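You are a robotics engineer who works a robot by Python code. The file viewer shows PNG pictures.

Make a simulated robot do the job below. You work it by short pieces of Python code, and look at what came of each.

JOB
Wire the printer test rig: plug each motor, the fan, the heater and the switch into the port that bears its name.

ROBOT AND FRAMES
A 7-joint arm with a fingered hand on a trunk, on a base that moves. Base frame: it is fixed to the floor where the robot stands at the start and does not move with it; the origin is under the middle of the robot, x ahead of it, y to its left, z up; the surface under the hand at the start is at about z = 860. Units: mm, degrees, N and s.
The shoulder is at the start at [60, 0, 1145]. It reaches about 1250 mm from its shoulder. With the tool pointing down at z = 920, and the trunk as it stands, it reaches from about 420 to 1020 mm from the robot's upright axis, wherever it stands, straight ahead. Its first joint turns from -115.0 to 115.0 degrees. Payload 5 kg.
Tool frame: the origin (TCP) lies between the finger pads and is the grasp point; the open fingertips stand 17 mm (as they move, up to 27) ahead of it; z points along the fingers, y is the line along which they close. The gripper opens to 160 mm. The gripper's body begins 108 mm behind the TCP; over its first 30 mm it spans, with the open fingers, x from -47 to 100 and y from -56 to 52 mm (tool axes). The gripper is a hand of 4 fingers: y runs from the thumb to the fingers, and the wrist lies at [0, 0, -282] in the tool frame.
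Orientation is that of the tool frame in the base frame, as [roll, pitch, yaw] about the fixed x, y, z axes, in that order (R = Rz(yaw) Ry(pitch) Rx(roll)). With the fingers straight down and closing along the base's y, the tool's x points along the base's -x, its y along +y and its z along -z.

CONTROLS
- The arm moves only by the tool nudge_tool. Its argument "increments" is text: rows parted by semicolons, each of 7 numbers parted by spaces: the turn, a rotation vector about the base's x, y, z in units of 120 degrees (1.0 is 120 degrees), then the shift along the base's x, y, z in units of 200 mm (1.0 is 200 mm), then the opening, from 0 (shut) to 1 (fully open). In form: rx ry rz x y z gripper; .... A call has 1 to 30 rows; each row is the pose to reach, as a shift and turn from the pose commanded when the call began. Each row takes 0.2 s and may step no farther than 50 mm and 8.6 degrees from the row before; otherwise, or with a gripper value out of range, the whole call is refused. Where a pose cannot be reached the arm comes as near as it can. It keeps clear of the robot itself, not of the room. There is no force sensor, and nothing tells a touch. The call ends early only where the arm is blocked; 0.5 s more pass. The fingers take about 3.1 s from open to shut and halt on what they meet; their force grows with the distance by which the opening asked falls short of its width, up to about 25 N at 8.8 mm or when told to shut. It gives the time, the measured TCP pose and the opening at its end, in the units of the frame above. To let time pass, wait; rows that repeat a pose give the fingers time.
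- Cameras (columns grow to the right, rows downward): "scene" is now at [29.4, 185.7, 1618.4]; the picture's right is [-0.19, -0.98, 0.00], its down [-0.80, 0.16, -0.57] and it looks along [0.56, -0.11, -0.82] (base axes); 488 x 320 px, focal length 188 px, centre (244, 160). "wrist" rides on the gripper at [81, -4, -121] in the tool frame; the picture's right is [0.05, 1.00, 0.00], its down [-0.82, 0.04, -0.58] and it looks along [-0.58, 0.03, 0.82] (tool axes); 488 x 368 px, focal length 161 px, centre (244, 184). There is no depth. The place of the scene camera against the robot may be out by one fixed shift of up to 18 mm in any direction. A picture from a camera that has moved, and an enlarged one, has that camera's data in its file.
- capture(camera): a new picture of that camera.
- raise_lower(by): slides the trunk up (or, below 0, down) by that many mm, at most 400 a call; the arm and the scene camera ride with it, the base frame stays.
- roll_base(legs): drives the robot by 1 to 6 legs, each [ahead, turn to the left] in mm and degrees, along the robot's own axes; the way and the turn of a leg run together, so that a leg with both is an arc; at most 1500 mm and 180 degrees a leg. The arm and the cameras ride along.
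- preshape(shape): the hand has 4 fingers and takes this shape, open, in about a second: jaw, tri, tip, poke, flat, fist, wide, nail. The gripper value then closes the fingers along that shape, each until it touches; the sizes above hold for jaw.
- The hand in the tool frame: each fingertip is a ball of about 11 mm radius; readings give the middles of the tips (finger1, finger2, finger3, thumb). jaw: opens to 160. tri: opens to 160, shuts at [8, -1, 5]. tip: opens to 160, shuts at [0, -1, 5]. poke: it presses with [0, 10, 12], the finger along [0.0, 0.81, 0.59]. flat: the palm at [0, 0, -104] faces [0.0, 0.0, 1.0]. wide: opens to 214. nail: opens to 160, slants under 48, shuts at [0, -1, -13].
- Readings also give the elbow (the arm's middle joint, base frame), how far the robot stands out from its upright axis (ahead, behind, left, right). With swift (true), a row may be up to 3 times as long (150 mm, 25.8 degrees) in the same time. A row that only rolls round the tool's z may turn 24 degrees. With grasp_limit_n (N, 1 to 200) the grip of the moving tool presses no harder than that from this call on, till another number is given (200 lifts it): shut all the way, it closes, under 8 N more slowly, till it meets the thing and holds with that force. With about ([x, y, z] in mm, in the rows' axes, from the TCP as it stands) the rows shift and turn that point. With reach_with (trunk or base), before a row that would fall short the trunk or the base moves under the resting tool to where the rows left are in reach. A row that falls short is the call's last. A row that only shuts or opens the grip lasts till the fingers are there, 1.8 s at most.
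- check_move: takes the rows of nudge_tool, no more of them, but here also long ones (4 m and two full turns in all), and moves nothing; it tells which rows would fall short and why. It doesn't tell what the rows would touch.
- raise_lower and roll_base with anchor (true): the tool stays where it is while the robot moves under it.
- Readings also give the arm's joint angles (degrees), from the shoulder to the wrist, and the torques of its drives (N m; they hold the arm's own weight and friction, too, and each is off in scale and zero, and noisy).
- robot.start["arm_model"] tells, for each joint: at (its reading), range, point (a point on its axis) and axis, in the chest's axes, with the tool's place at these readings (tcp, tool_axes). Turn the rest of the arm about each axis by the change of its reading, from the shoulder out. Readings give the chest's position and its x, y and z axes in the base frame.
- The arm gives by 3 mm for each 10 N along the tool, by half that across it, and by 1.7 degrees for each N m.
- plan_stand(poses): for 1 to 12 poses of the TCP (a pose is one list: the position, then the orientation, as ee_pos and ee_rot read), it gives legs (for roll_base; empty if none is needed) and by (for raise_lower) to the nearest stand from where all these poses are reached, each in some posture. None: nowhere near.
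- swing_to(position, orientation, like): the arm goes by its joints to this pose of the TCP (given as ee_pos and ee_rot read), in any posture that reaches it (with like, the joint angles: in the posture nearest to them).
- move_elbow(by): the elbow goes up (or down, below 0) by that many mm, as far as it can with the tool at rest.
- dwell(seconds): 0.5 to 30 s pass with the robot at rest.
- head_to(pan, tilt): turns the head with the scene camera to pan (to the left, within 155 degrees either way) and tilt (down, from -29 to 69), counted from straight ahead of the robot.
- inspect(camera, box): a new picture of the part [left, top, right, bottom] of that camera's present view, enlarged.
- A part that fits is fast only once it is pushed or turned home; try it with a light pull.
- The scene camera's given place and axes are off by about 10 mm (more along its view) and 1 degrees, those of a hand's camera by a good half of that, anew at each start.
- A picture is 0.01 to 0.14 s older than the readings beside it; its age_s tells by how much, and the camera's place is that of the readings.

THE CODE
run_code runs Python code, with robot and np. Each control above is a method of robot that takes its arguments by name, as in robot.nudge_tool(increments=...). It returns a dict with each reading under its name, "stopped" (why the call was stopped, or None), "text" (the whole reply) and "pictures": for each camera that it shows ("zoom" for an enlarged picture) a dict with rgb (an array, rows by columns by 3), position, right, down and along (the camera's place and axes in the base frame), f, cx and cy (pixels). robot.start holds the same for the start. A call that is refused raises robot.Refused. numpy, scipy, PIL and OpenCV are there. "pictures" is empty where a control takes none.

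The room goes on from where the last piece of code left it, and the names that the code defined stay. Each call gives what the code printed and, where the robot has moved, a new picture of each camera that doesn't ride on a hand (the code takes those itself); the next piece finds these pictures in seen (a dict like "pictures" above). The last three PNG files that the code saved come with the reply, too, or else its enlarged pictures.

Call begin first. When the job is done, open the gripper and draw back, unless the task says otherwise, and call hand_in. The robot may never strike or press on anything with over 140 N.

Request:
begin()

```text
The code runs in /workdir/runs/start0.
t: 0.0
ee_pos: [563.8, -299.9, 1194.2]
ee_rot: [179.9, 0.1, -179.9]
finger_gap: 159.9
shape: jaw
fingertips: [[29.7, 90.0, 7.6], [-0.1, 89.7, 7.6], [-30.1, 89.6, 6.8], [-0.3, -91.9, 3.2]]
joint angles: [43.9, 12.6, 15.4, 101.9, -3.6, 66.0, -117.5]
joint torques: [1.83, -28.05, 4.43, -16.3, 0.2, 0.32, -0.02]
elbow: [172.7, -93.9, 1619.8]
trunk travel left (down, up): [-500.0, 490.0]
robot x, y, heading: [2.4, 0.0, -0.0]
stands out: [626.0, 310.0, 350.0, 407.0]
chest position: [0.0, 0.6, 1145.1]
chest axes: [[1.0, 0.0, -0.0001], [0.0, 1.0, 0.0], [0.0001, 0.0, 1.0]]
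head pan, tilt: [-11.1, 55.0]
at 0 s; pictures: scene
```

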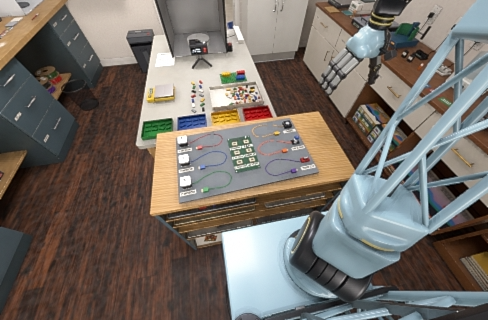

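```python
import numpy as np, cv2
from PIL import Image
print(robot.start.keys())
print(robot.start['arm_model'])
r=robot.inspect(camera='scene',box=[165,110,330,210])
print(r['text'])
print({k:v for k,v in r['pictures']['zoom'].items() if k!='rgb'}, r['pictures']['zoom']['rgb'].shape)
r=robot.capture(camera='wrist')
Image.fromarray(r['pictures']['wrist']['rgb']).save('w.png')
print({k:v for k,v in r['pictures']['wrist'].items() if k!='rgb'})
r=robot.inspect(camera='scene',box=[165,110,330,210])
Image.fromarray(r['pictures']['zoom']['rgb']).save('z.png')
```

```text
dict_keys(['stopped', 'text', 't', 'ee_pos', 'ee_rot', 'finger_gap', 'shape', 'fingertips', 'joint angles', 'joint torques', 'elbow', 'trunk travel left (down, up)', 'robot x, y, heading', 'stands out', 'chest position', 'chest axes', 'head pan, tilt', 'pictures', 'arm_model'])
{'at': [43.93, 12.57, 15.39, 101.87, -3.56, 66.04, -117.45], 'range': [[-112.0, 112.0], [-18.0, 155.0], [-147.0, 147.0], [2.0, 147.0], [-164.0, 164.0], [-115.0, 115.0], [-172.0, 172.0]], 'point': [[59.9, 0.0, -99.9], [59.9, 0.0, 0.1], [83.4, -22.6, 146.3], [175.4, -95.2, 478.3], [309.3, -167.8, 457.8], [563.5, -299.6, 330.6], [563.5, -299.5, 260.6]], 'axis': [[0.0001, 0.0, -1.0], [0.6937, 0.7202, 0.0], [0.1566, -0.1509, 0.9761], [0.4823, 0.8741, 0.0577], [0.8113, -0.4208, -0.4059], [0.4608, 0.8875, 0.001], [0.0007, 0.0008, -1.0]], 'slides': [False, False, False, False, False, False, False], 'tcp': [563.7, -299.4, 48.9], 'tool_axes': [[-1.0, -0.0001, -0.0007], [-0.0001, 1.0, 0.0008], [0.0007, 0.0008, -1.0]]}
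2.96 times; it has an f, cx and cy of its own
{'position': array([  29.4,  185.7, 1618.4]), 'right': array([-0.1922, -0.9814,  0.    ]), 'down': array([-0.8042,  0.1575, -0.5731]), 'along': array([ 0.5624, -0.1101, -0.8195]), 'f': 557.2, 'cx': 233.6, 'cy': 160.0, 'age_s': 0.018} (320, 488, 3)
{'position': array([ 482. , -303.1, 1314.7]), 'right': array([-4.970e-02,  9.988e-01,  4.000e-04]), 'down': array([0.8147, 0.0404, 0.5785]), 'along': array([ 0.5778,  0.029 , -0.8157]), 'f': 161.2, 'cx': 244.0, 'cy': 184.0, 'age_s': 0.018}
at 0 s; pictures: w.png, z.png
```

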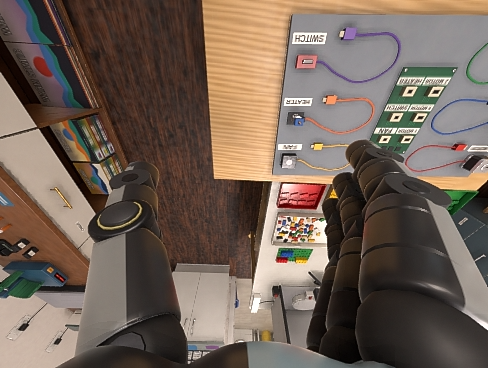

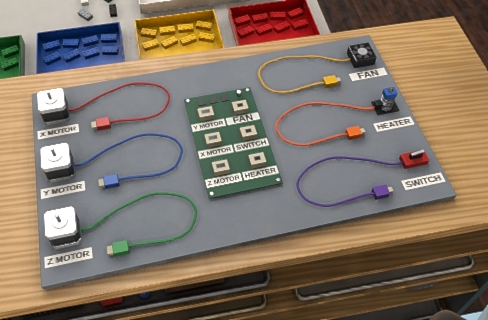

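```python
def save(p,name,scale=2):
    im=Image.fromarray(p['rgb'])
    im=im.resize((int(im.width*scale),int(im.height*scale)),Image.LANCZOS)
    im.save(name)
def zoom(cam,box,name,scale=2):
    r=robot.inspect(camera=cam,box=[int(b) for b in box])
    p=r['pictures']['zoom']
    save(p,name,scale)
    return p
a=zoom('scene',[212,130,284,178],'a.png')
b=zoom('wrist',[360,55,470,155],'b.png')
c=zoom('wrist',[275,10,425,175],'c.png')
```

```text
at 0 s; pictures: a.png, b.png, c.png
```

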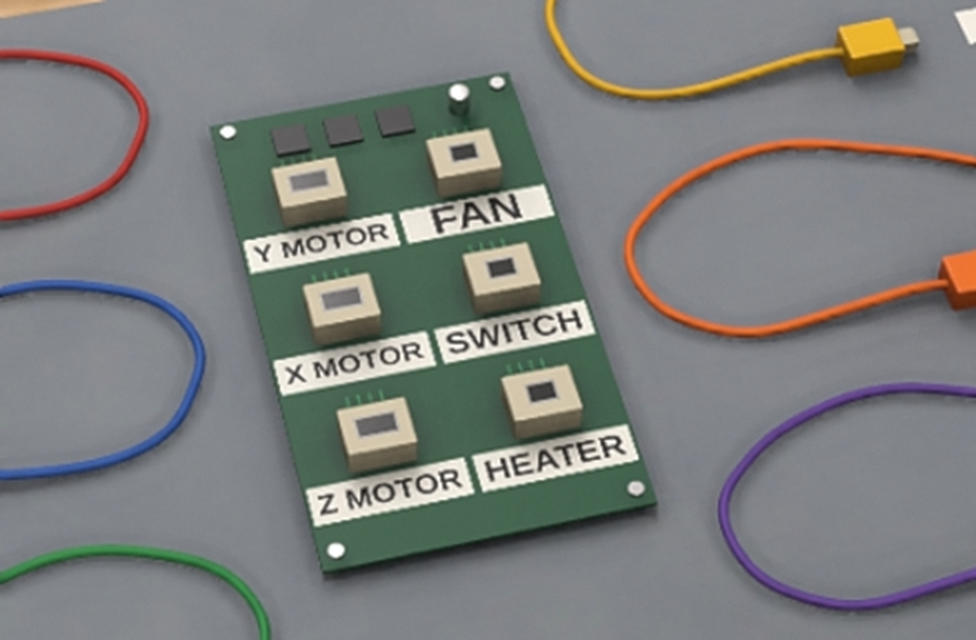

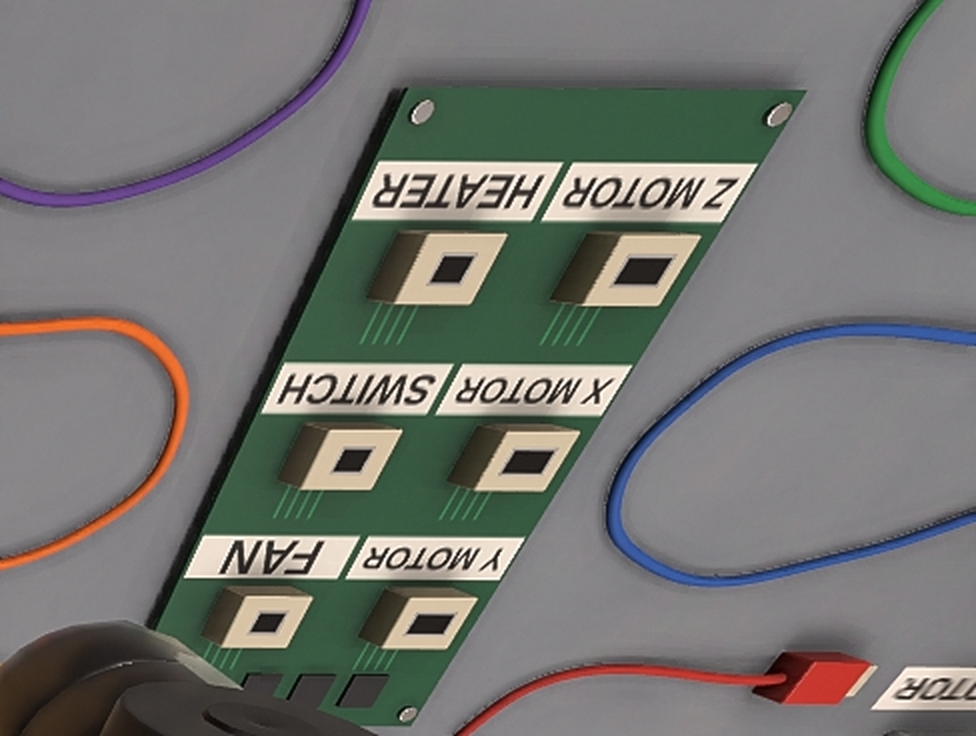

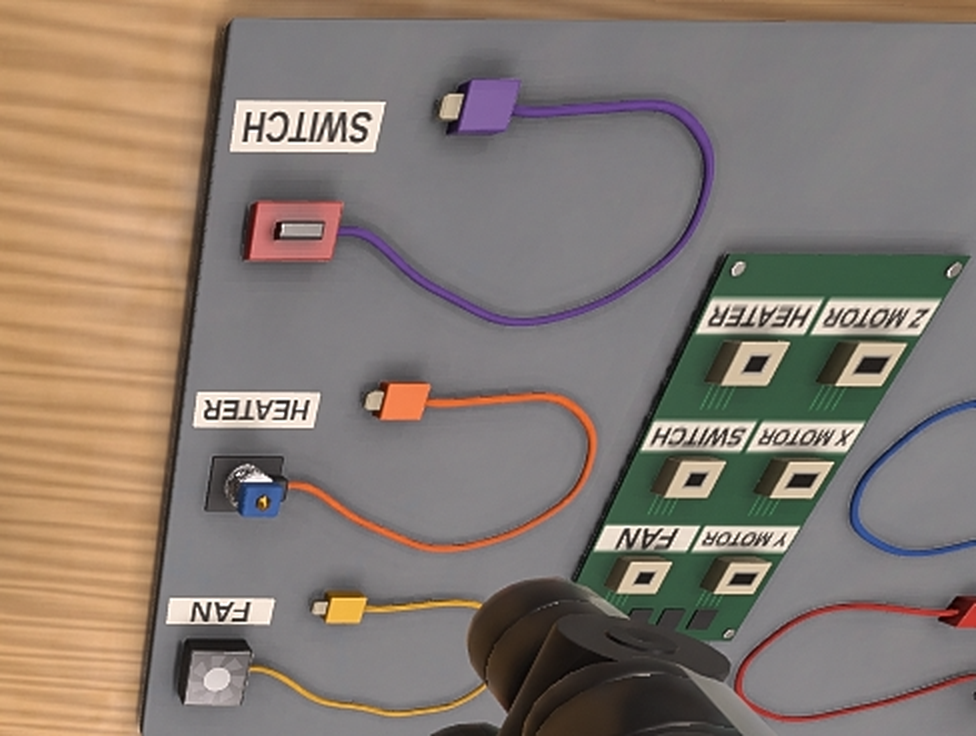

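```python
from scipy.spatial.transform import Rotation as Rot
np.set_printoptions(precision=2,suppress=True,linewidth=160)
def ray(p,u,v):
    d=p['along']+p['right']*(u-p['cx'])/p['f']+p['down']*(v-p['cy'])/p['f']
    return np.array(p['position'],float),d/np.linalg.norm(d)
def onz(p,u,v,z):
    o,d=ray(p,u,v); return o+d*(z-o[2])/d[2]
def tri(rays):
    A=np.zeros((3,3));b=np.zeros(3)
    for o,d in rays:
        M=np.eye(3)-np.outer(d,d);A+=M;b+=M@o
    X=np.linalg.solve(A,b)
    return X,[np.linalg.norm(np.cross(X-o,d)) for o,d in rays]
def proj(p,X):
    d=np.array(X,float)-p['position']
    z=d@p['along']
    return np.stack([p['cx']+p['f']*(d@p['right'])/z,p['cy']+p['f']*(d@p['down'])/z],-1)
for n,pa,pb in [('Y',(309,180),(432,624)),('FAN',(463,152),(267,622)),('X',(341,298),(527,461)),('SW',(501,268),(351,460)),('Z',(376,424),(643,270)),('H',(541,391),(452,268))]:
    print(n,tri([ray(a,pa[0]/2,pa[1]/2),ray(b,pb[0]/2,pb[1]/2)]))
for n,uv in [('purple',(488,105)),('orange',(405,401)),('yellow',(346,608)),('sw',(295,230)),('heat',(245,485)),('fan',(215,678))]:
    print(n,onz(c,uv[0]/2,uv[1]/2,878))
z=r['pictures']['zoom']
for n,uv in [('red',(101,123)),('blue',(110,181)),('green',(119,247)),('purple',(380,191)),('orange',(354,132)),('yellow',(331,81))]:
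    print(n,onz(z,uv[0],uv[1],878))
```

```text
Y (array([608.11, 116.91, 920.56]), [np.float64(3.3119536292674634), np.float64(3.311953629267515)])
FAN (array([610.17,  59.81, 920.82]), [np.float64(3.3460775643980267), np.float64(3.346077564398042)])
X (array([555.14, 114.56, 918.92]), [np.float64(2.852681456601137), np.float64(2.852681456600916)])
SW (array([557.11,  57.24, 919.92]), [np.float64(2.4631904899879116), np.float64(2.463190489987733)])
Z (array([501.69, 112.2 , 918.3 ]), [np.float64(2.0679959980893297), np.float64(2.0679959980893643)])
H (array([503.75,  54.86, 919.5 ]), [np.float64(1.8540973729995018), np.float64(1.8540973729993466)])
purple [412.66 -94.34 878.  ]
orange [531.19 -88.41 878.  ]
yellow [649.37 -83.12 878.  ]
sw [ 461.03 -168.46  878.  ]
heat [ 578.53 -165.09  878.  ]
fan [ 703.02 -156.18  878.  ]
red [656.19 292.76 878.  ]
blue [535.32 285.64 878.  ]
green [417.42 280.46 878.  ]
purple [ 435.66 -126.67  878.  ]
orange [ 554.98 -123.38  878.  ]
yellow [ 674.1  -119.17  878.  ]
at 0 s; pictures: none, as the robot has not moved
```

```python
def Rrpy(rpy): return Rot.from_euler('xyz',rpy,degrees=True).as_matrix()
def rpy(R): return Rot.from_matrix(R).as_euler('xyz',degrees=True)
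S={'p':np.array([563.7,-299.6,1194.1]),'R':Rrpy([180,0,180]),'g':1.0,'last':robot.start}
R0=Rrpy([180,0,180])
def rows_to(p,R,g,step=25,astep=6,g0=None,nmin=1,hold=0):
    p0,R_0=S['p'],S['R']
    dp=np.array(p,float)-p0
    rv=Rot.from_matrix(R@R_0.T).as_rotvec(degrees=True)
    n=max(nmin,int(np.ceil(np.linalg.norm(dp)/step)),int(np.ceil(np.linalg.norm(rv)/astep)))
    return n,dp,rv
def fmt(rv,dp,g): return ' '.join('%.6f'%x for x in list(rv/120)+list(dp/200)+[g])
def path(poses,g=None,**kw):
    # poses: list of (p,R[,g]) absolute; sent in chunks of 30
    r=None
    for i in range(0,len(poses),30):
        ch=poses[i:i+30]; rows=[]
        for q in ch:
            gg=q[2] if len(q)>2 else (S['g'] if g is None else g)
            rows.append(fmt(Rot.from_matrix(q[1]@S['R'].T).as_rotvec(degrees=True),np.array(q[0],float)-S['p'],gg))
        r=robot.nudge_tool(increments='; '.join(rows),**kw)
        S['p']=np.array(ch[-1][0],float);S['R']=ch[-1][1];S['g']=gg;S['last']=r
        if r['stopped']:
            print('STOPPED',r['stopped']); print(r['text']); raise RuntimeError('stopped')
    return r
def lerp(p0,Ra,p1,Rb,step=25,astep=6,nmin=1):
    dp=np.array(p1,float)-p0
    rv=Rot.from_matrix(Rb@Ra.T).as_rotvec(degrees=True)
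    n=max(nmin,int(np.ceil(np.linalg.norm(dp)/step)),int(np.ceil(np.linalg.norm(rv)/astep)))
    return [(p0+dp*k/n,Rot.from_rotvec(rv*k/n,degrees=True).as_matrix()@Ra) for k in range(1,n+1)]
def err(r=None):
    r=r or S['last']
    return np.array(r['ee_pos'])-S['p'],Rot.from_matrix(Rrpy(r['ee_rot'])@S['R'].T).as_rotvec(degrees=True)
def goto(p=None,R=None,g=None,step=25,astep=6,nmin=1,quiet=False,**kw):
    p=S['p'] if p is None else p; R=S['R'] if R is None else R
    r=path(lerp(S['p'],S['R'],p,R,step,astep,nmin),g,**kw)
    if not quiet:
        e=err(r); print('pos',r['ee_pos'],'rot',r['ee_rot'],'gap',r['finger_gap'],'err',e[0],e[1],'q',r['joint angles'])
    return r
def Rz(a): return Rot.from_euler('z',a,degrees=True).as_matrix()
def Ry(a): return Rot.from_euler('y',a,degrees=True).as_matrix()
def Rx(a): return Rot.from_euler('x',a,degrees=True).as_matrix()
r=goto([560,85,1120],R0)
print(r['text'])
r=robot.capture(camera='wrist'); print(r.keys()); save(r['pictures']['wrist'],'w.png')
```

```text
pos [559.2, 85.8, 1119.4] rot [-179.9, 0.0, 180.0] gap 159.9 err [-0.8  0.8 -0.6] [-0.1  0.   0. ] q [17.1, 8.4, 29.2, 118.3, -5.2, 54.5, -75.2]
t: 3.7
ee_pos: [559.2, 85.8, 1119.4]
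ee_rot: [-179.9, 0.0, 180.0]
finger_gap: 159.9
shape: jaw
fingertips: [[29.9, 89.5, 6.4], [-0.6, 89.5, 5.7], [-29.9, 90.3, 5.8], [-0.3, -91.9, 3.2]]
joint angles: [17.1, 8.4, 29.2, 118.3, -5.2, 54.5, -75.2]
joint torques: [1.93, -22.24, 4.37, -14.94, 0.16, 0.16, -0.02]
elbow: [174.2, -16.1, 1634.2]
joints allow a turn about the tool's z of: [250.0, -100.0]
trunk travel left (down, up): [-500.0, 490.0]
robot x, y, heading: [2.4, 0.0, -0.0]
stands out: [621.0, 310.0, 350.0, 350.0]
chest position: [-0.1, 0.8, 1145.1]
chest axes: [[1.0, -0.0001, 0.0], [0.0001, 1.0, -0.0001], [0.0, 0.0001, 1.0]]
head pan, tilt: [-11.1, 55.0]
dict_keys(['stopped', 'text', 'taken', 'pictures'])
at 4 s; pictures: scene, w.png
```

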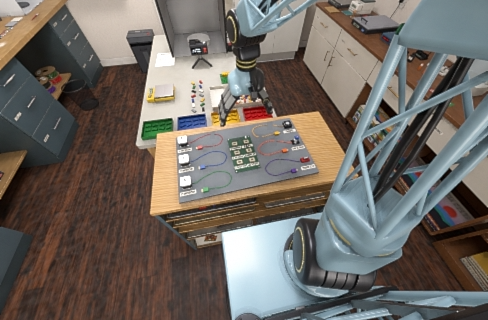

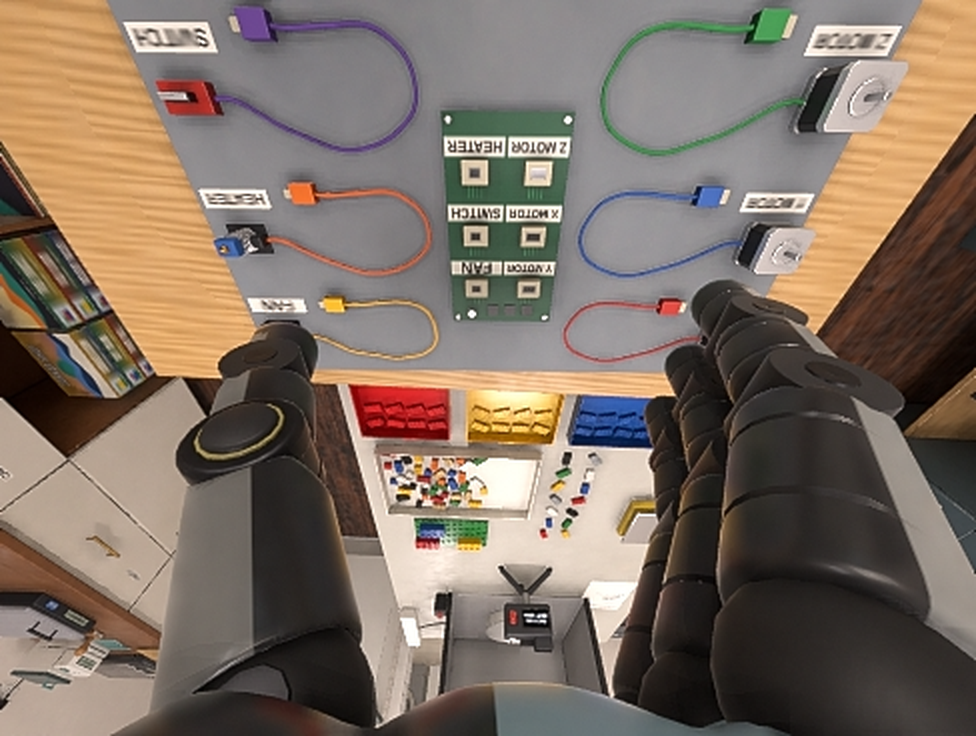

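```python
def tile(ps,name,cols=2,scale=1):
    ims=[p['rgb'] if isinstance(p,dict) else p for p in ps]
    h=max(i.shape[0] for i in ims);w=max(i.shape[1] for i in ims)
    rows=(len(ims)+cols-1)//cols
    T=np.zeros((rows*h,cols*w,3),np.uint8)
    for k,i in enumerate(ims):
        T[(k//cols)*h:(k//cols)*h+i.shape[0],(k%cols)*w:(k%cols)*w+i.shape[1]]=i
    save({'rgb':T},name,scale)
def cap(cam): return robot.capture(camera=cam)['pictures'][cam]
def insp(cam,box): return robot.inspect(camera=cam,box=[int(round(b)) for b in box])['pictures']['zoom']
def look(cam,X,w,full=None):
    full=full or cap(cam)
    u,v=proj(full,X); H,W=full['rgb'].shape[:2]; h=w*H/W
    u=np.clip(u,w/2,W-w/2); v=np.clip(v,h/2,H-h/2)
    return insp(cam,[u-w/2,v-h/2,u+w/2,v+h/2])
def grip(g,n=1,**kw):
    r=path([(S['p'],S['R'],g)]*n,**kw); print('gap',r['finger_gap'],r['fingertips']); return r
for sh in ['tip','nail']:
    r=robot.preshape(shape=sh); S['g']=1.0; print(sh,r['finger_gap'],r['fingertips'])
    ps=[]
    for g in [0.3,0.125]:
        grip(g,2)
        ps+= [cap('wrist'),look('scene',S['p']+[0,0,50],82)]
    tile(ps,sh+'.png')
```

```text
tip 159.9 [[30.7, 123.6, -13.5], [-0.6, 89.5, 5.7], [-30.2, 123.1, -13.8], [0.1, -92.9, 3.6]]
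gap 47.7 [[29.6, 123.5, -14.6], [-0.6, 33.8, 5.5], [-30.0, 124.8, -15.1], [0.5, -36.9, 4.1]]
gap 18.8 [[30.6, 123.0, -14.1], [-0.1, 19.1, 5.8], [-30.2, 122.8, -14.0], [0.0, -22.1, 3.7]]
nail 159.6 [[29.8, 122.3, -12.7], [-0.1, 89.3, 5.7], [-30.0, 122.3, -13.2], [-0.6, -86.5, 5.6]]
gap 48.7 [[30.3, 124.6, -15.3], [0.1, 34.1, -12.3], [-30.1, 125.2, -15.0], [0.6, -37.7, -13.2]]
gap 19.3 [[30.6, 123.3, -14.2], [-0.6, 19.0, -12.5], [-29.0, 122.6, -13.4], [0.2, -23.0, -13.8]]
at 15 s; pictures: scene, tip.png, nail.png
```

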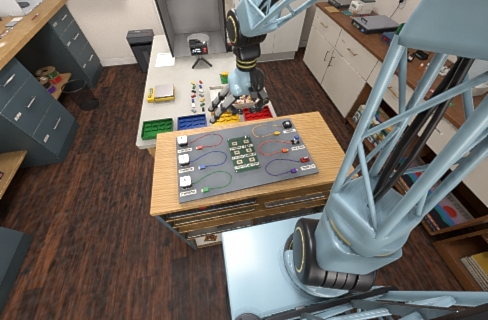

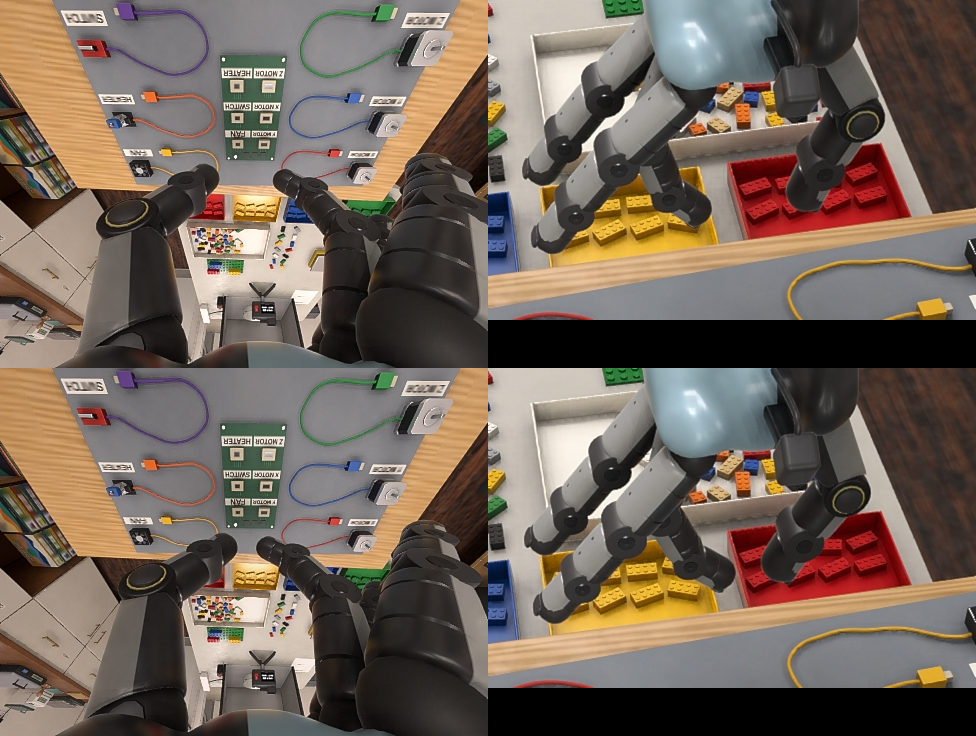

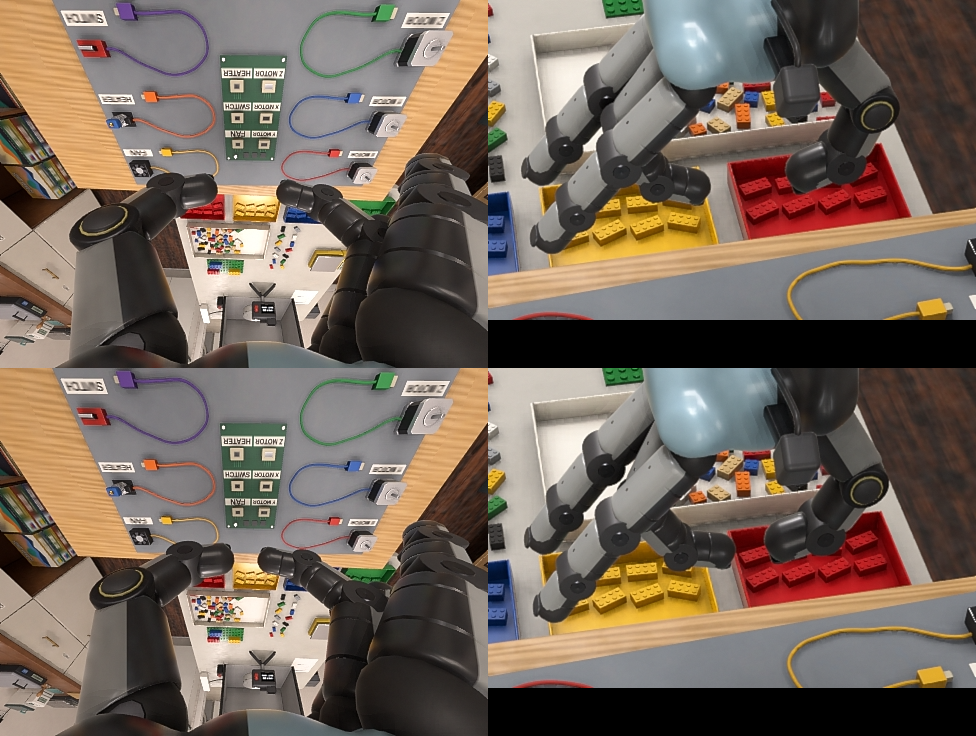

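```python
r=robot.preshape(shape='tip'); S['g']=1.0
import pickle
V=[]
B0=np.array([555,86,905.])
def view(X=B0,w=120,tag=''):
    f=cap('wrist'); z=look('wrist',X,w,f)
    d={'full':f,'z':z,'ee_pos':np.array(S['last']['ee_pos']),'ee_rot':np.array(S['last']['ee_rot']),'p':S['p'].copy(),'R':S['R'].copy(),'tag':tag}
    V.append(d); return d
goto([600,85,1080],R0); view(w=170)
goto([520,0,1080],R0); view(w=150)
goto([520,170,1080],R0); view(w=150)
goto([650,85,1040],Ry(20)@R0); view(w=200)
goto([555,130,1060],Rz(60)@R0); view(w=190)
goto([555,40,1060],Rz(-60)@R0); view(w=190)
tile([v['z'] for v in V],'a.png',cols=3)
tile([v['full'] for v in V],'b.png',cols=3)
print(S['last']['text'])
```

```text
pos [598.7, 86.1, 1079.7] rot [-180.0, -0.1, -179.9] gap 159.9 err [-1.3  1.1 -0.3] [-0.   0.1  0.1] q [17.1, 15.6, 30.1, 115.4, -9.9, 51.4, -71.7]
pos [522.8, 1.0, 1080.5] rot [179.9, 0.0, -179.9] gap 159.9 err [2.8 1.  0.5] [0.1 0.  0.1] q [26.3, 6.0, 27.9, 126.5, -3.6, 48.1, -86.2]
pos [519.6, 170.2, 1081.1] rot [-179.9, 0.0, 180.0] gap 159.9 err [-0.4  0.2  1.1] [-0.1  0.   0. ] q [11.2, 9.8, 34.4, 122.7, -7.5, 49.4, -62.3]
pos [650.1, 85.8, 1037.7] rot [179.6, -19.8, -179.8] gap 159.9 err [ 0.1  0.8 -2.3] [ 0.38 -0.2   0.06] q [14.0, 34.7, 29.3, 95.6, -11.8, 73.5, -71.2]
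pos [557.2, 130.9, 1059.0] rot [179.7, 0.1, -120.0] gap 159.9 err [ 2.2  0.9 -1. ] [0.24 0.21 0.  ] q [26.5, 16.9, 47.2, 120.9, -16.3, 48.6, -119.6]
pos [555.9, 39.9, 1059.8] rot [179.9, -0.1, 119.9] gap 159.9 err [ 0.9 -0.1 -0.2] [ 0.14 -0.04 -0.1 ] q [16.4, 11.4, 23.0, 123.1, -5.8, 46.5, -19.8]
t: 29.1
ee_pos: [555.9, 39.9, 1059.8]
ee_rot: [179.9, -0.1, 119.9]
finger_gap: 159.9
shape: tip
fingertips: [[30.2, 124.2, -15.7], [-0.1, 89.6, 7.4], [-30.0, 124.7, -15.1], [0.6, -92.7, 4.7]]
joint angles: [16.4, 11.4, 23.0, 123.1, -5.8, 46.5, -19.8]
joint torques: [1.43, -23.73, 4.44, -14.39, 0.26, 0.22, -0.04]
elbow: [197.1, -24.3, 1628.3]
joints allow a turn about the tool's z of: [200.0, -210.0]
trunk travel left (down, up): [-500.0, 490.0]
robot x, y, heading: [2.4, 0.0, -0.0]
stands out: [697.0, 310.0, 350.0, 350.0]
chest position: [0.1, 0.8, 1145.3]
chest axes: [[1.0, 0.0, -0.0002], [0.0, 1.0, -0.0001], [0.0002, 0.0001, 1.0]]
head pan, tilt: [-11.1, 55.0]
at 29 s; pictures: scene, a.png, b.png
```

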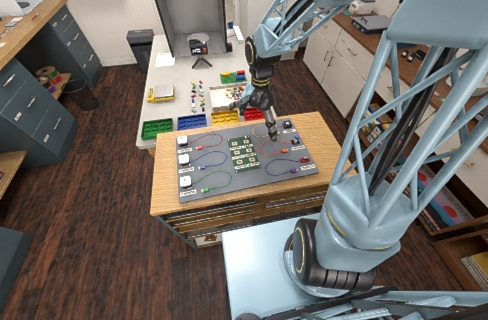

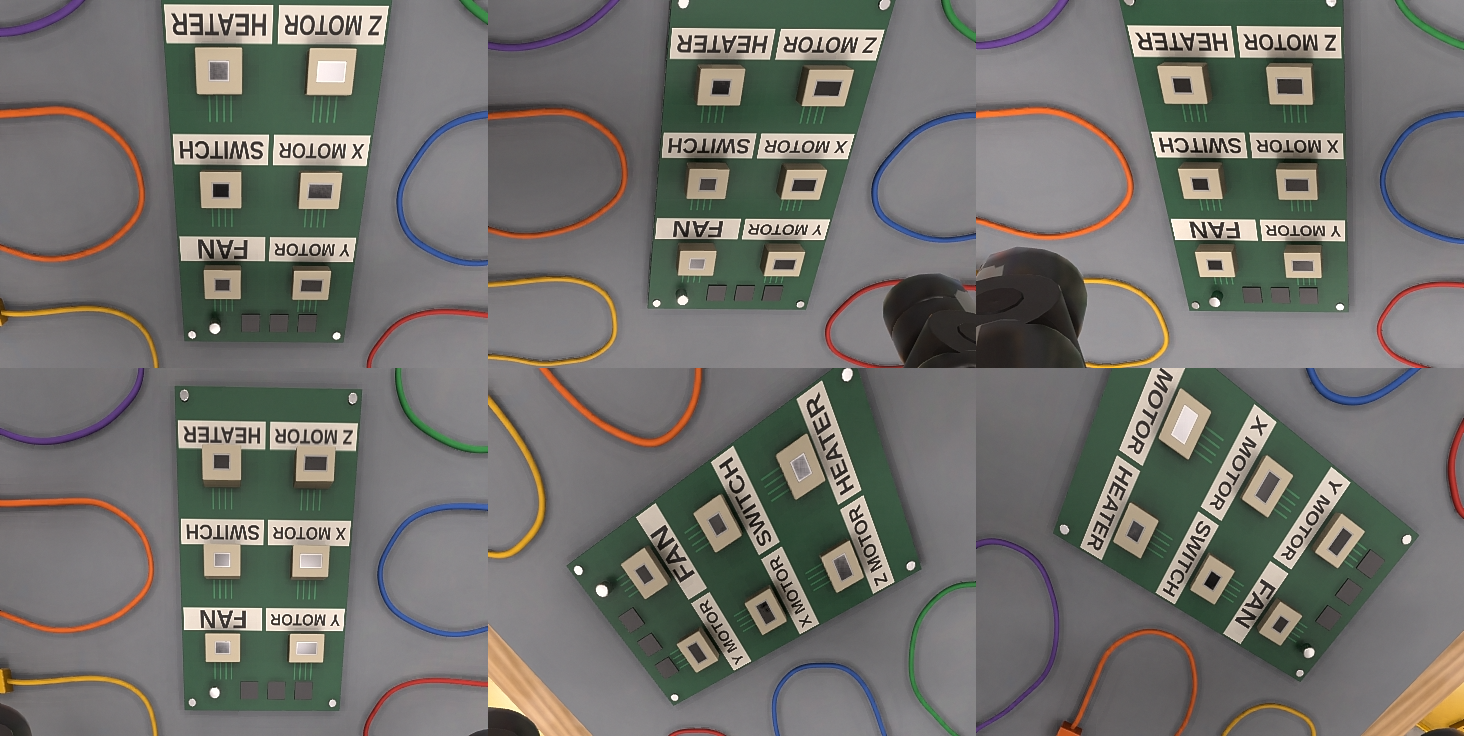

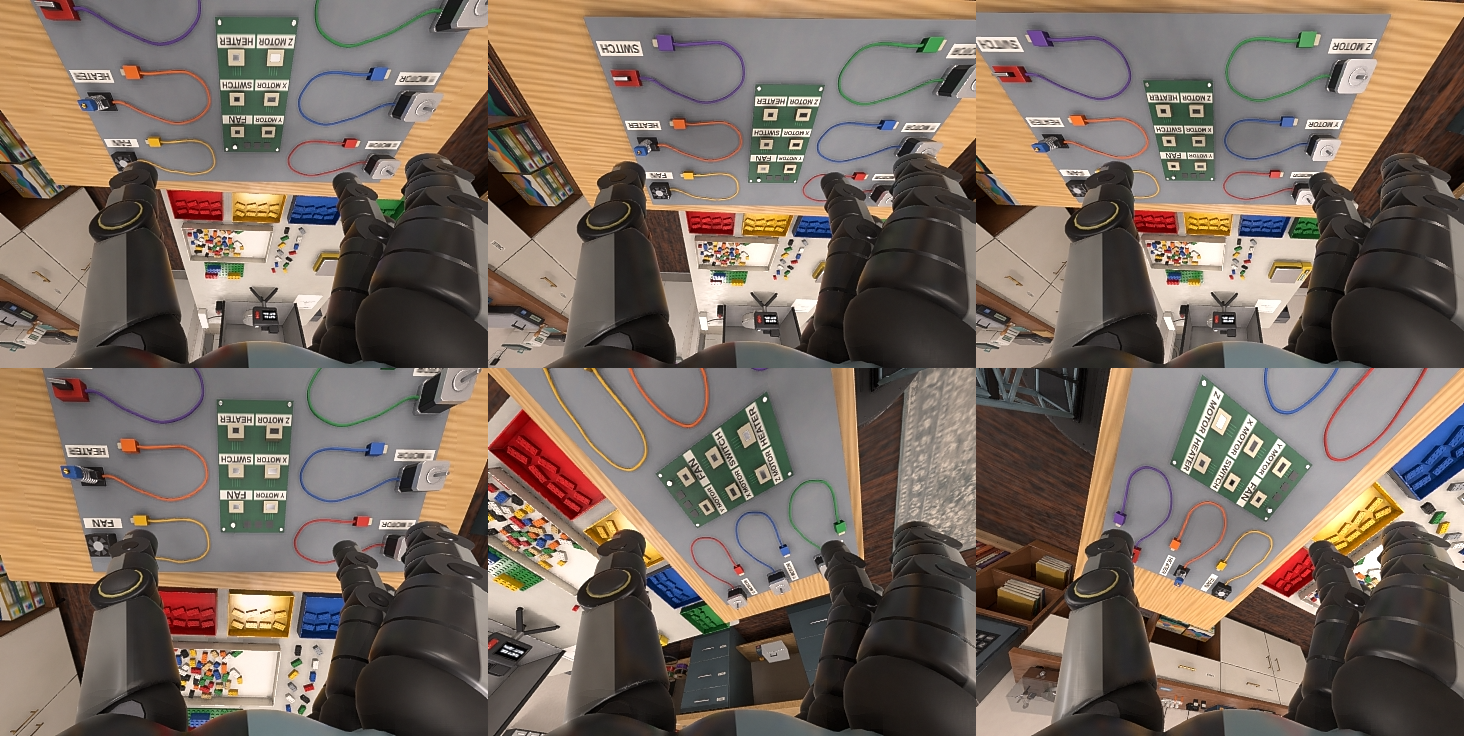

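```python
from scipy.optimize import least_squares
names=['H','Z','SW','X','FAN','Y']
man=[[(218,70),(331,71),(220,190),(320,191),(222,285),(311,286)],
[(720,87),(828,88),(708,184),(803,185),(697,263),(784,264)],
[(1182,85),(1290,86),(1200,184),(1296,185),(1214,265),(1302,265)],
[(221,462),(315,463),(222,560),(310,561),(222,648),(306,648)],
[(800,467),(842,567),(716,523),(766,610),(644,574),(697,651)],
[(1136,530),(1184,425),(1212,580),(1266,486),(1280,623),(1339,539)]]
man=np.array(man,float)
for k in range(6): man[k]-=[(k%3)*488,(k//3)*368]
for j,n in enumerate(names):
    X,e=tri([ray(V[k]['z'],*man[k,j]) for k in range(6)]); print(n,X,np.array(e))
def camR(p):
    M=np.stack([p['right'],p['down'],p['along']],1); U,_,Vt=np.linalg.svd(M); return U@Vt
for v in V:
    Rt=Rrpy(v['ee_rot']); print(Rt.T@(v['z']['position']-v['ee_pos']),Rot.from_matrix(Rt.T@camR(v['z'])).as_rotvec(degrees=True),v['z']['f'],v['z']['cx'],v['z']['cy'])
def corr(p,c):
    R=camR(p); q=dict(p); R2=R@Rot.from_rotvec(c[3:6],degrees=True).as_matrix()
    q['position']=np.array(p['position'])+R@c[:3]; q['right'],q['down'],q['along']=R2.T
    if len(c)>6: q['f']=p['f']*(1+c[6])
    return q
def res(x):
    c=x[:6];P=x[6:].reshape(-1,3)
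    return np.concatenate([(proj(corr(V[k]['z'],c),P)-man[k]).ravel() for k in range(6)])
P0=np.array([tri([ray(V[k]['z'],*man[k,j]) for k in range(6)])[0] for j in range(6)])
s=least_squares(res,np.r_[np.zeros(6),P0.ravel()])
print(s.x[:6]);print(s.x[6:].reshape(-1,3));print(np.std(s.fun))
```

```text
H [504.09  68.77 897.75] [1.3  1.55 1.09 0.46 3.56 3.2 ]
Z [501.44 126.63 898.76] [1.54 2.19 1.33 0.51 3.58 3.73]
SW [558.88  71.21 898.76] [1.51 2.03 1.29 0.71 3.69 3.05]
X [556.01 128.73 898.97] [2.18 1.85 0.89 0.88 4.57 2.82]
FAN [613.47  73.75 899.17] [1.92 1.75 0.99 0.83 3.56 2.51]
Y [610.72 131.42 899.01] [2.35 1.93 1.18 0.66 4.02 2.12]
[  79.02   -3.56 -121.06] [-28.15 -26.83  84.12] 462.9 241.1 433.7
[  80.6    -2.45 -121.6 ] [-28.24 -26.76  84.14] 524.6 107.4 312.5
[  80.     -3.91 -120.99] [-28.   -26.76  84.09] 524.6 390.4 322.3
[  80.23   -4.24 -120.69] [-27.95 -26.58  84.04] 393.0 241.6 389.9
[  79.8    -3.99 -121.16] [-28.09 -26.8   83.97] 414.1 274.8 398.5
[  80.51   -3.22 -120.17] [-28.1  -26.64  84.06] 414.1 205.5 390.8
[ 2.6   2.01  2.15  0.62 -1.02 -0.65]
[[503.9   65.44 896.61]
 [501.31 123.42 896.58]
 [558.85  67.91 896.92]
 [556.   125.6  896.22]
 [613.61  70.53 896.82]
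 [610.75 128.35 895.83]]
1.2069794419962236
at 29 s; pictures: none, as the robot has not moved
```

```python
C=s.x[:6].copy(); PORT=dict(zip(names,s.x[6:].reshape(-1,3)))
goto([620,95,1000],Ry(20)@R0)
r=robot.dwell(seconds=0.5); S['last']=r; print(r['ee_pos'],r['ee_rot'])
d=view(w=230); f=corr(d['full'],C)
Rt=Rrpy(r['ee_rot']); print(Rt.T@(d['z']['position']-r['ee_pos']),Rot.from_matrix(Rt.T@camR(d['z'])).as_rotvec(degrees=True))
d['ports']={n:look('wrist',PORT[n],60,f) for n in names}
tile(list(d['ports'].values()),'a.png',cols=3)
save(d['full'],'b.png')
print([p['f'] for p in d['ports'].values()])
```

```text
pos [619.4, 95.9, 1000.2] rot [179.9, -19.8, 179.9] gap 159.9 err [-0.6  0.9  0.2] [ 0.09 -0.2  -0.13] q [17.0, 35.7, 34.1, 101.9, -15.0, 68.0, -66.5]
[619.8, 96.1, 1000.0] [179.8, -19.9, 179.9]
[  80.59   -3.14 -121.01] [-28.11 -26.71  84.01]
[1289.9, 1311.4, 1311.4, 1311.4, 1311.4, 1311.4]
at 32 s; pictures: scene, a.png, b.png
```

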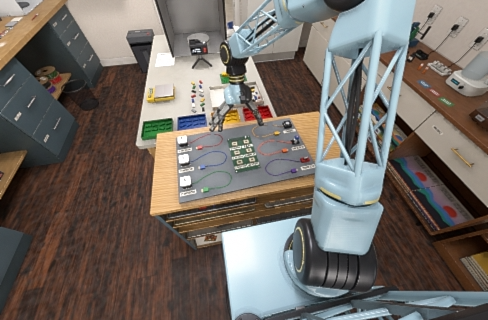

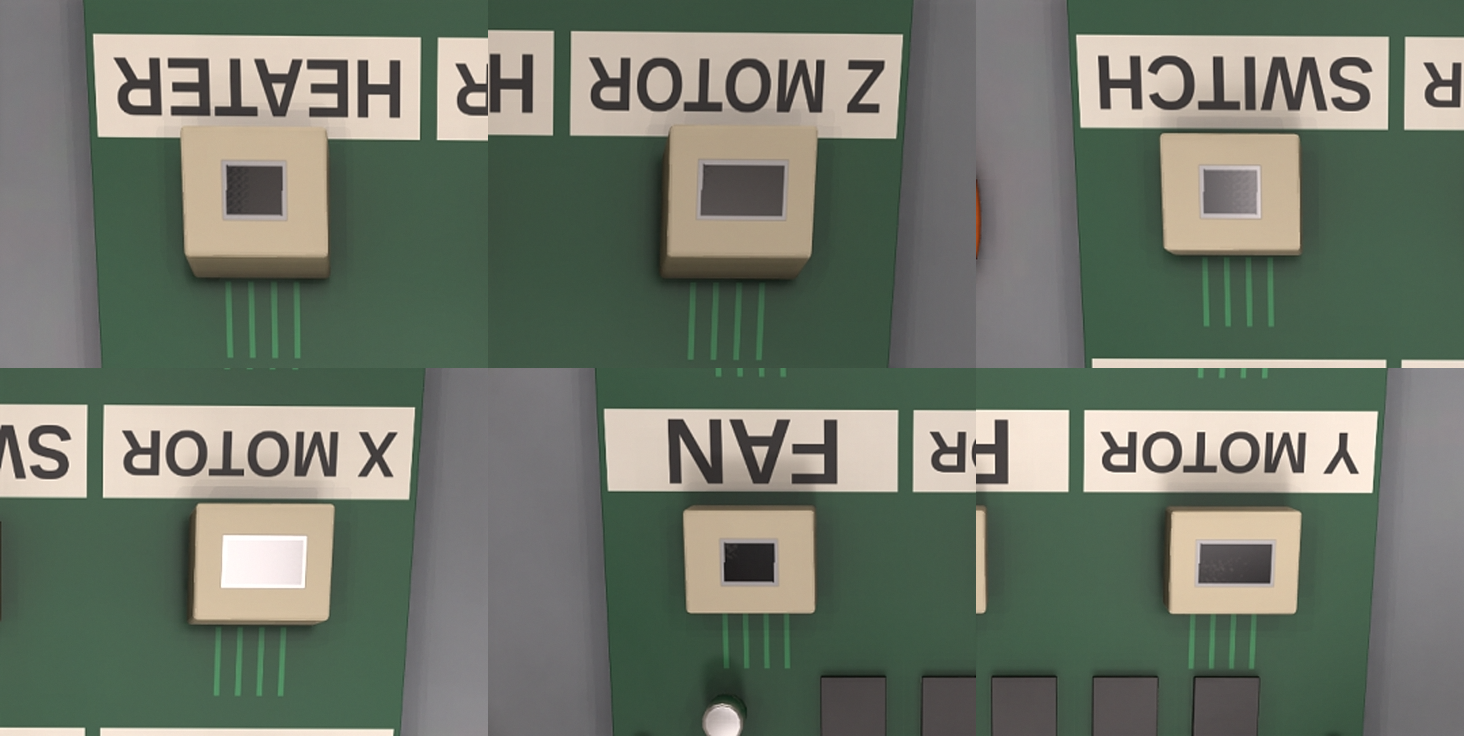

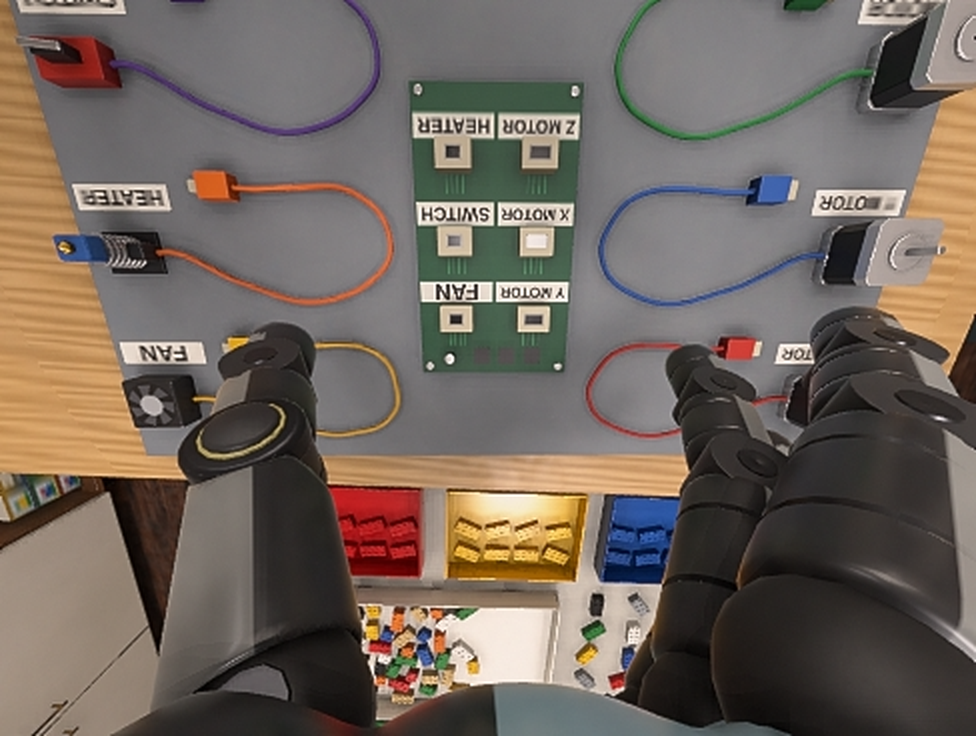

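```python
def ortho(p,z,x0,x1,y0,y1,res=1.0):
    # image with up=+x, left=+y
    xs=np.arange(x1,x0,-res); ys=np.arange(y1,y0,-res)
    G=np.stack(np.broadcast_arrays(xs[:,None],ys[None,:],z),-1).astype(float)
    uv=proj(p,G).astype(np.float32)
    return cv2.remap(p['rgb'],uv[...,0]-0.5,uv[...,1]-0.5,cv2.INTER_CUBIC)
def gridlines(im,x0,x1,y0,y1,res,step):
    im=im.copy()
    for x in np.arange(np.ceil(x0/step)*step,x1,step):
        v=int(round((x1-x)/res)); cv2.line(im,(0,v),(12,v),(255,255,0),1); cv2.putText(im,str(int(x)),(14,v+4),0,0.4,(255,255,0),1)
    for y in np.arange(np.ceil(y0/step)*step,y1,step):
        u=int(round((y1-y)/res)); cv2.line(im,(u,0),(u,12),(255,255,0),1); cv2.putText(im,str(int(y)),(u-12,24),0,0.4,(255,255,0),1)
    return im
# plate corners / labels triangulated from full views
pts={'corner_near_right':[(1,(584-488,17)),(2,(983-976,15))],}
ims=[gridlines(ortho(corr(V[k]['full'],C),880,350,770,-230,420,0.7),350,770,-230,420,0.7,50) for k in (1,2)]
tile(ims,'a.png',cols=1)
```

```text
at 32 s; pictures: a.png
```

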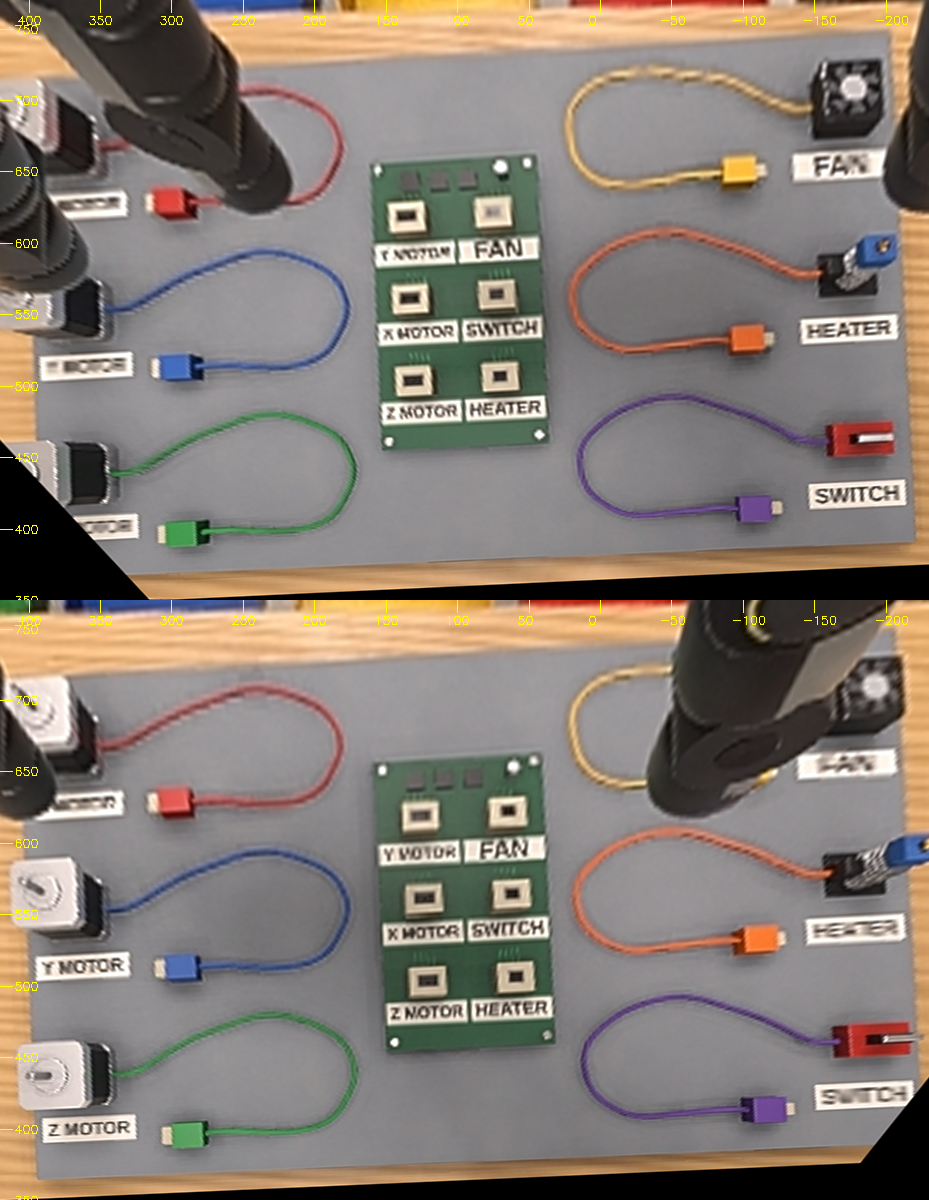

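```python
YAW=2.66
PL={'red':(628,298),'blue':(513,293),'green':(396,291),'yellow':(652,-98),'orange':(533,-103),'purple':(414,-110)}
def Rpick(psi,al): return Rz(psi)@Ry(al)@R0
def Rins(al,yaw=YAW): return Rz(yaw)@Ry(al-90)@R0
def chk(poses):
    rows=[fmt(Rot.from_matrix(R@S['R'].T).as_rotvec(degrees=True),np.array(p,float)-S['p'],S['g']) for p,R in poses]
    r=robot.check_move(increments='; '.join(rows)); print(r['text'])
for n,(x,y) in PL.items():
    psi=YAW+(-90 if y>100 else 90)
    print(n); chk([([x,y,1000],Rpick(psi,38)),([x,y,890],Rpick(psi,38)),([x,y,950],Rpick(psi,38)),([550,100,990],Rpick(0,0)),([550,100,915],Rins(38))])
```

```text
red
would fall short: row 5 (row 5: joint 4 at its end (1 is at the shoulder); short by 30.0 mm and 21.0 degrees; the last pose is in reach with the trunk moved by 200.0 mm; with reach_with the robot looks for a place from which the rows are in reach)
fingertips at the last pose, as now bent (base frame): [[514.0, 223.0, 900.0], [551.0, 190.0, 910.0], [551.0, 224.0, 948.0], [558.0, 7.0, 912.0]]
blue
would fall short: row 5 (row 5: joint 4 at its end (1 is at the shoulder); short by 30.0 mm and 21.0 degrees; the last pose is in reach with the trunk moved by 200.0 mm; with reach_with the robot looks for a place from which the rows are in reach)
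fingertips at the last pose, as now bent (base frame): [[514.0, 223.0, 900.0], [551.0, 190.0, 910.0], [551.0, 224.0, 948.0], [558.0, 7.0, 912.0]]
green
would fall short: row 5 (row 5: joint 4 at its end (1 is at the shoulder); short by 30.0 mm and 21.0 degrees; the last pose is in reach with the trunk moved by 200.0 mm; with reach_with the robot looks for a place from which the rows are in reach)
fingertips at the last pose, as now bent (base frame): [[514.0, 223.0, 900.0], [551.0, 190.0, 910.0], [551.0, 224.0, 948.0], [558.0, 7.0, 912.0]]
yellow
would fall short: row 5 (row 5: joint 4 at its end (1 is at the shoulder); short by 31.0 mm and 21.0 degrees; the last pose is in reach with the trunk moved by 200.0 mm; with reach_with the robot looks for a place from which the rows are in reach)
fingertips at the last pose, as now bent (base frame): [[514.0, 223.0, 900.0], [551.0, 190.0, 910.0], [551.0, 224.0, 948.0], [558.0, 7.0, 912.0]]
orange
would fall short: row 5 (row 5: joint 4 at its end (1 is at the shoulder); short by 31.0 mm and 21.0 degrees; the last pose is in reach with the trunk moved by 200.0 mm; with reach_with the robot looks for a place from which the rows are in reach)
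fingertips at the last pose, as now bent (base frame): [[514.0, 223.0, 900.0], [551.0, 190.0, 910.0], [551.0, 224.0, 948.0], [558.0, 7.0, 912.0]]
purple
would fall short: row 2, 3, 5 (row 2: joint 4 at its end (1 is at the shoulder); short by 86.0 mm and 0.0 degrees; the last pose is in reach with the trunk moved by 200.0 mm; with reach_with the robot looks for a place from which the rows are in reach)
fingertips at the last pose, as now bent (base frame): [[514.0, 223.0, 900.0], [551.0, 190.0, 910.0], [551.0, 224.0, 948.0], [558.0, 7.0, 912.0]]
at 32 s; pictures: scene
```

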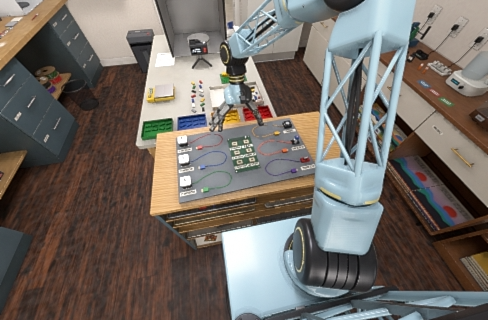

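```python
goto([600,95,1100],R0)
ps=[]
for pan,tilt in [(150,55),(-150,55),(90,60),(-90,60)]:
    r=robot.head_to(pan=pan,tilt=tilt); ps.append(r['pictures']['scene'] if r['pictures'] else cap('scene'))
tile(ps,'a.png',cols=2,scale=1.5)
r=robot.head_to(pan=-11,tilt=50)
```

```text
pos [599.1, 95.1, 1100.0] rot [179.9, 0.2, 179.9] gap 159.9 err [-0.9  0.1  0. ] [ 0.1 -0.2 -0.1] q [22.8, 15.5, 37.9, 114.2, -11.6, 53.8, -68.9]
at 50 s; pictures: scene, a.png
```

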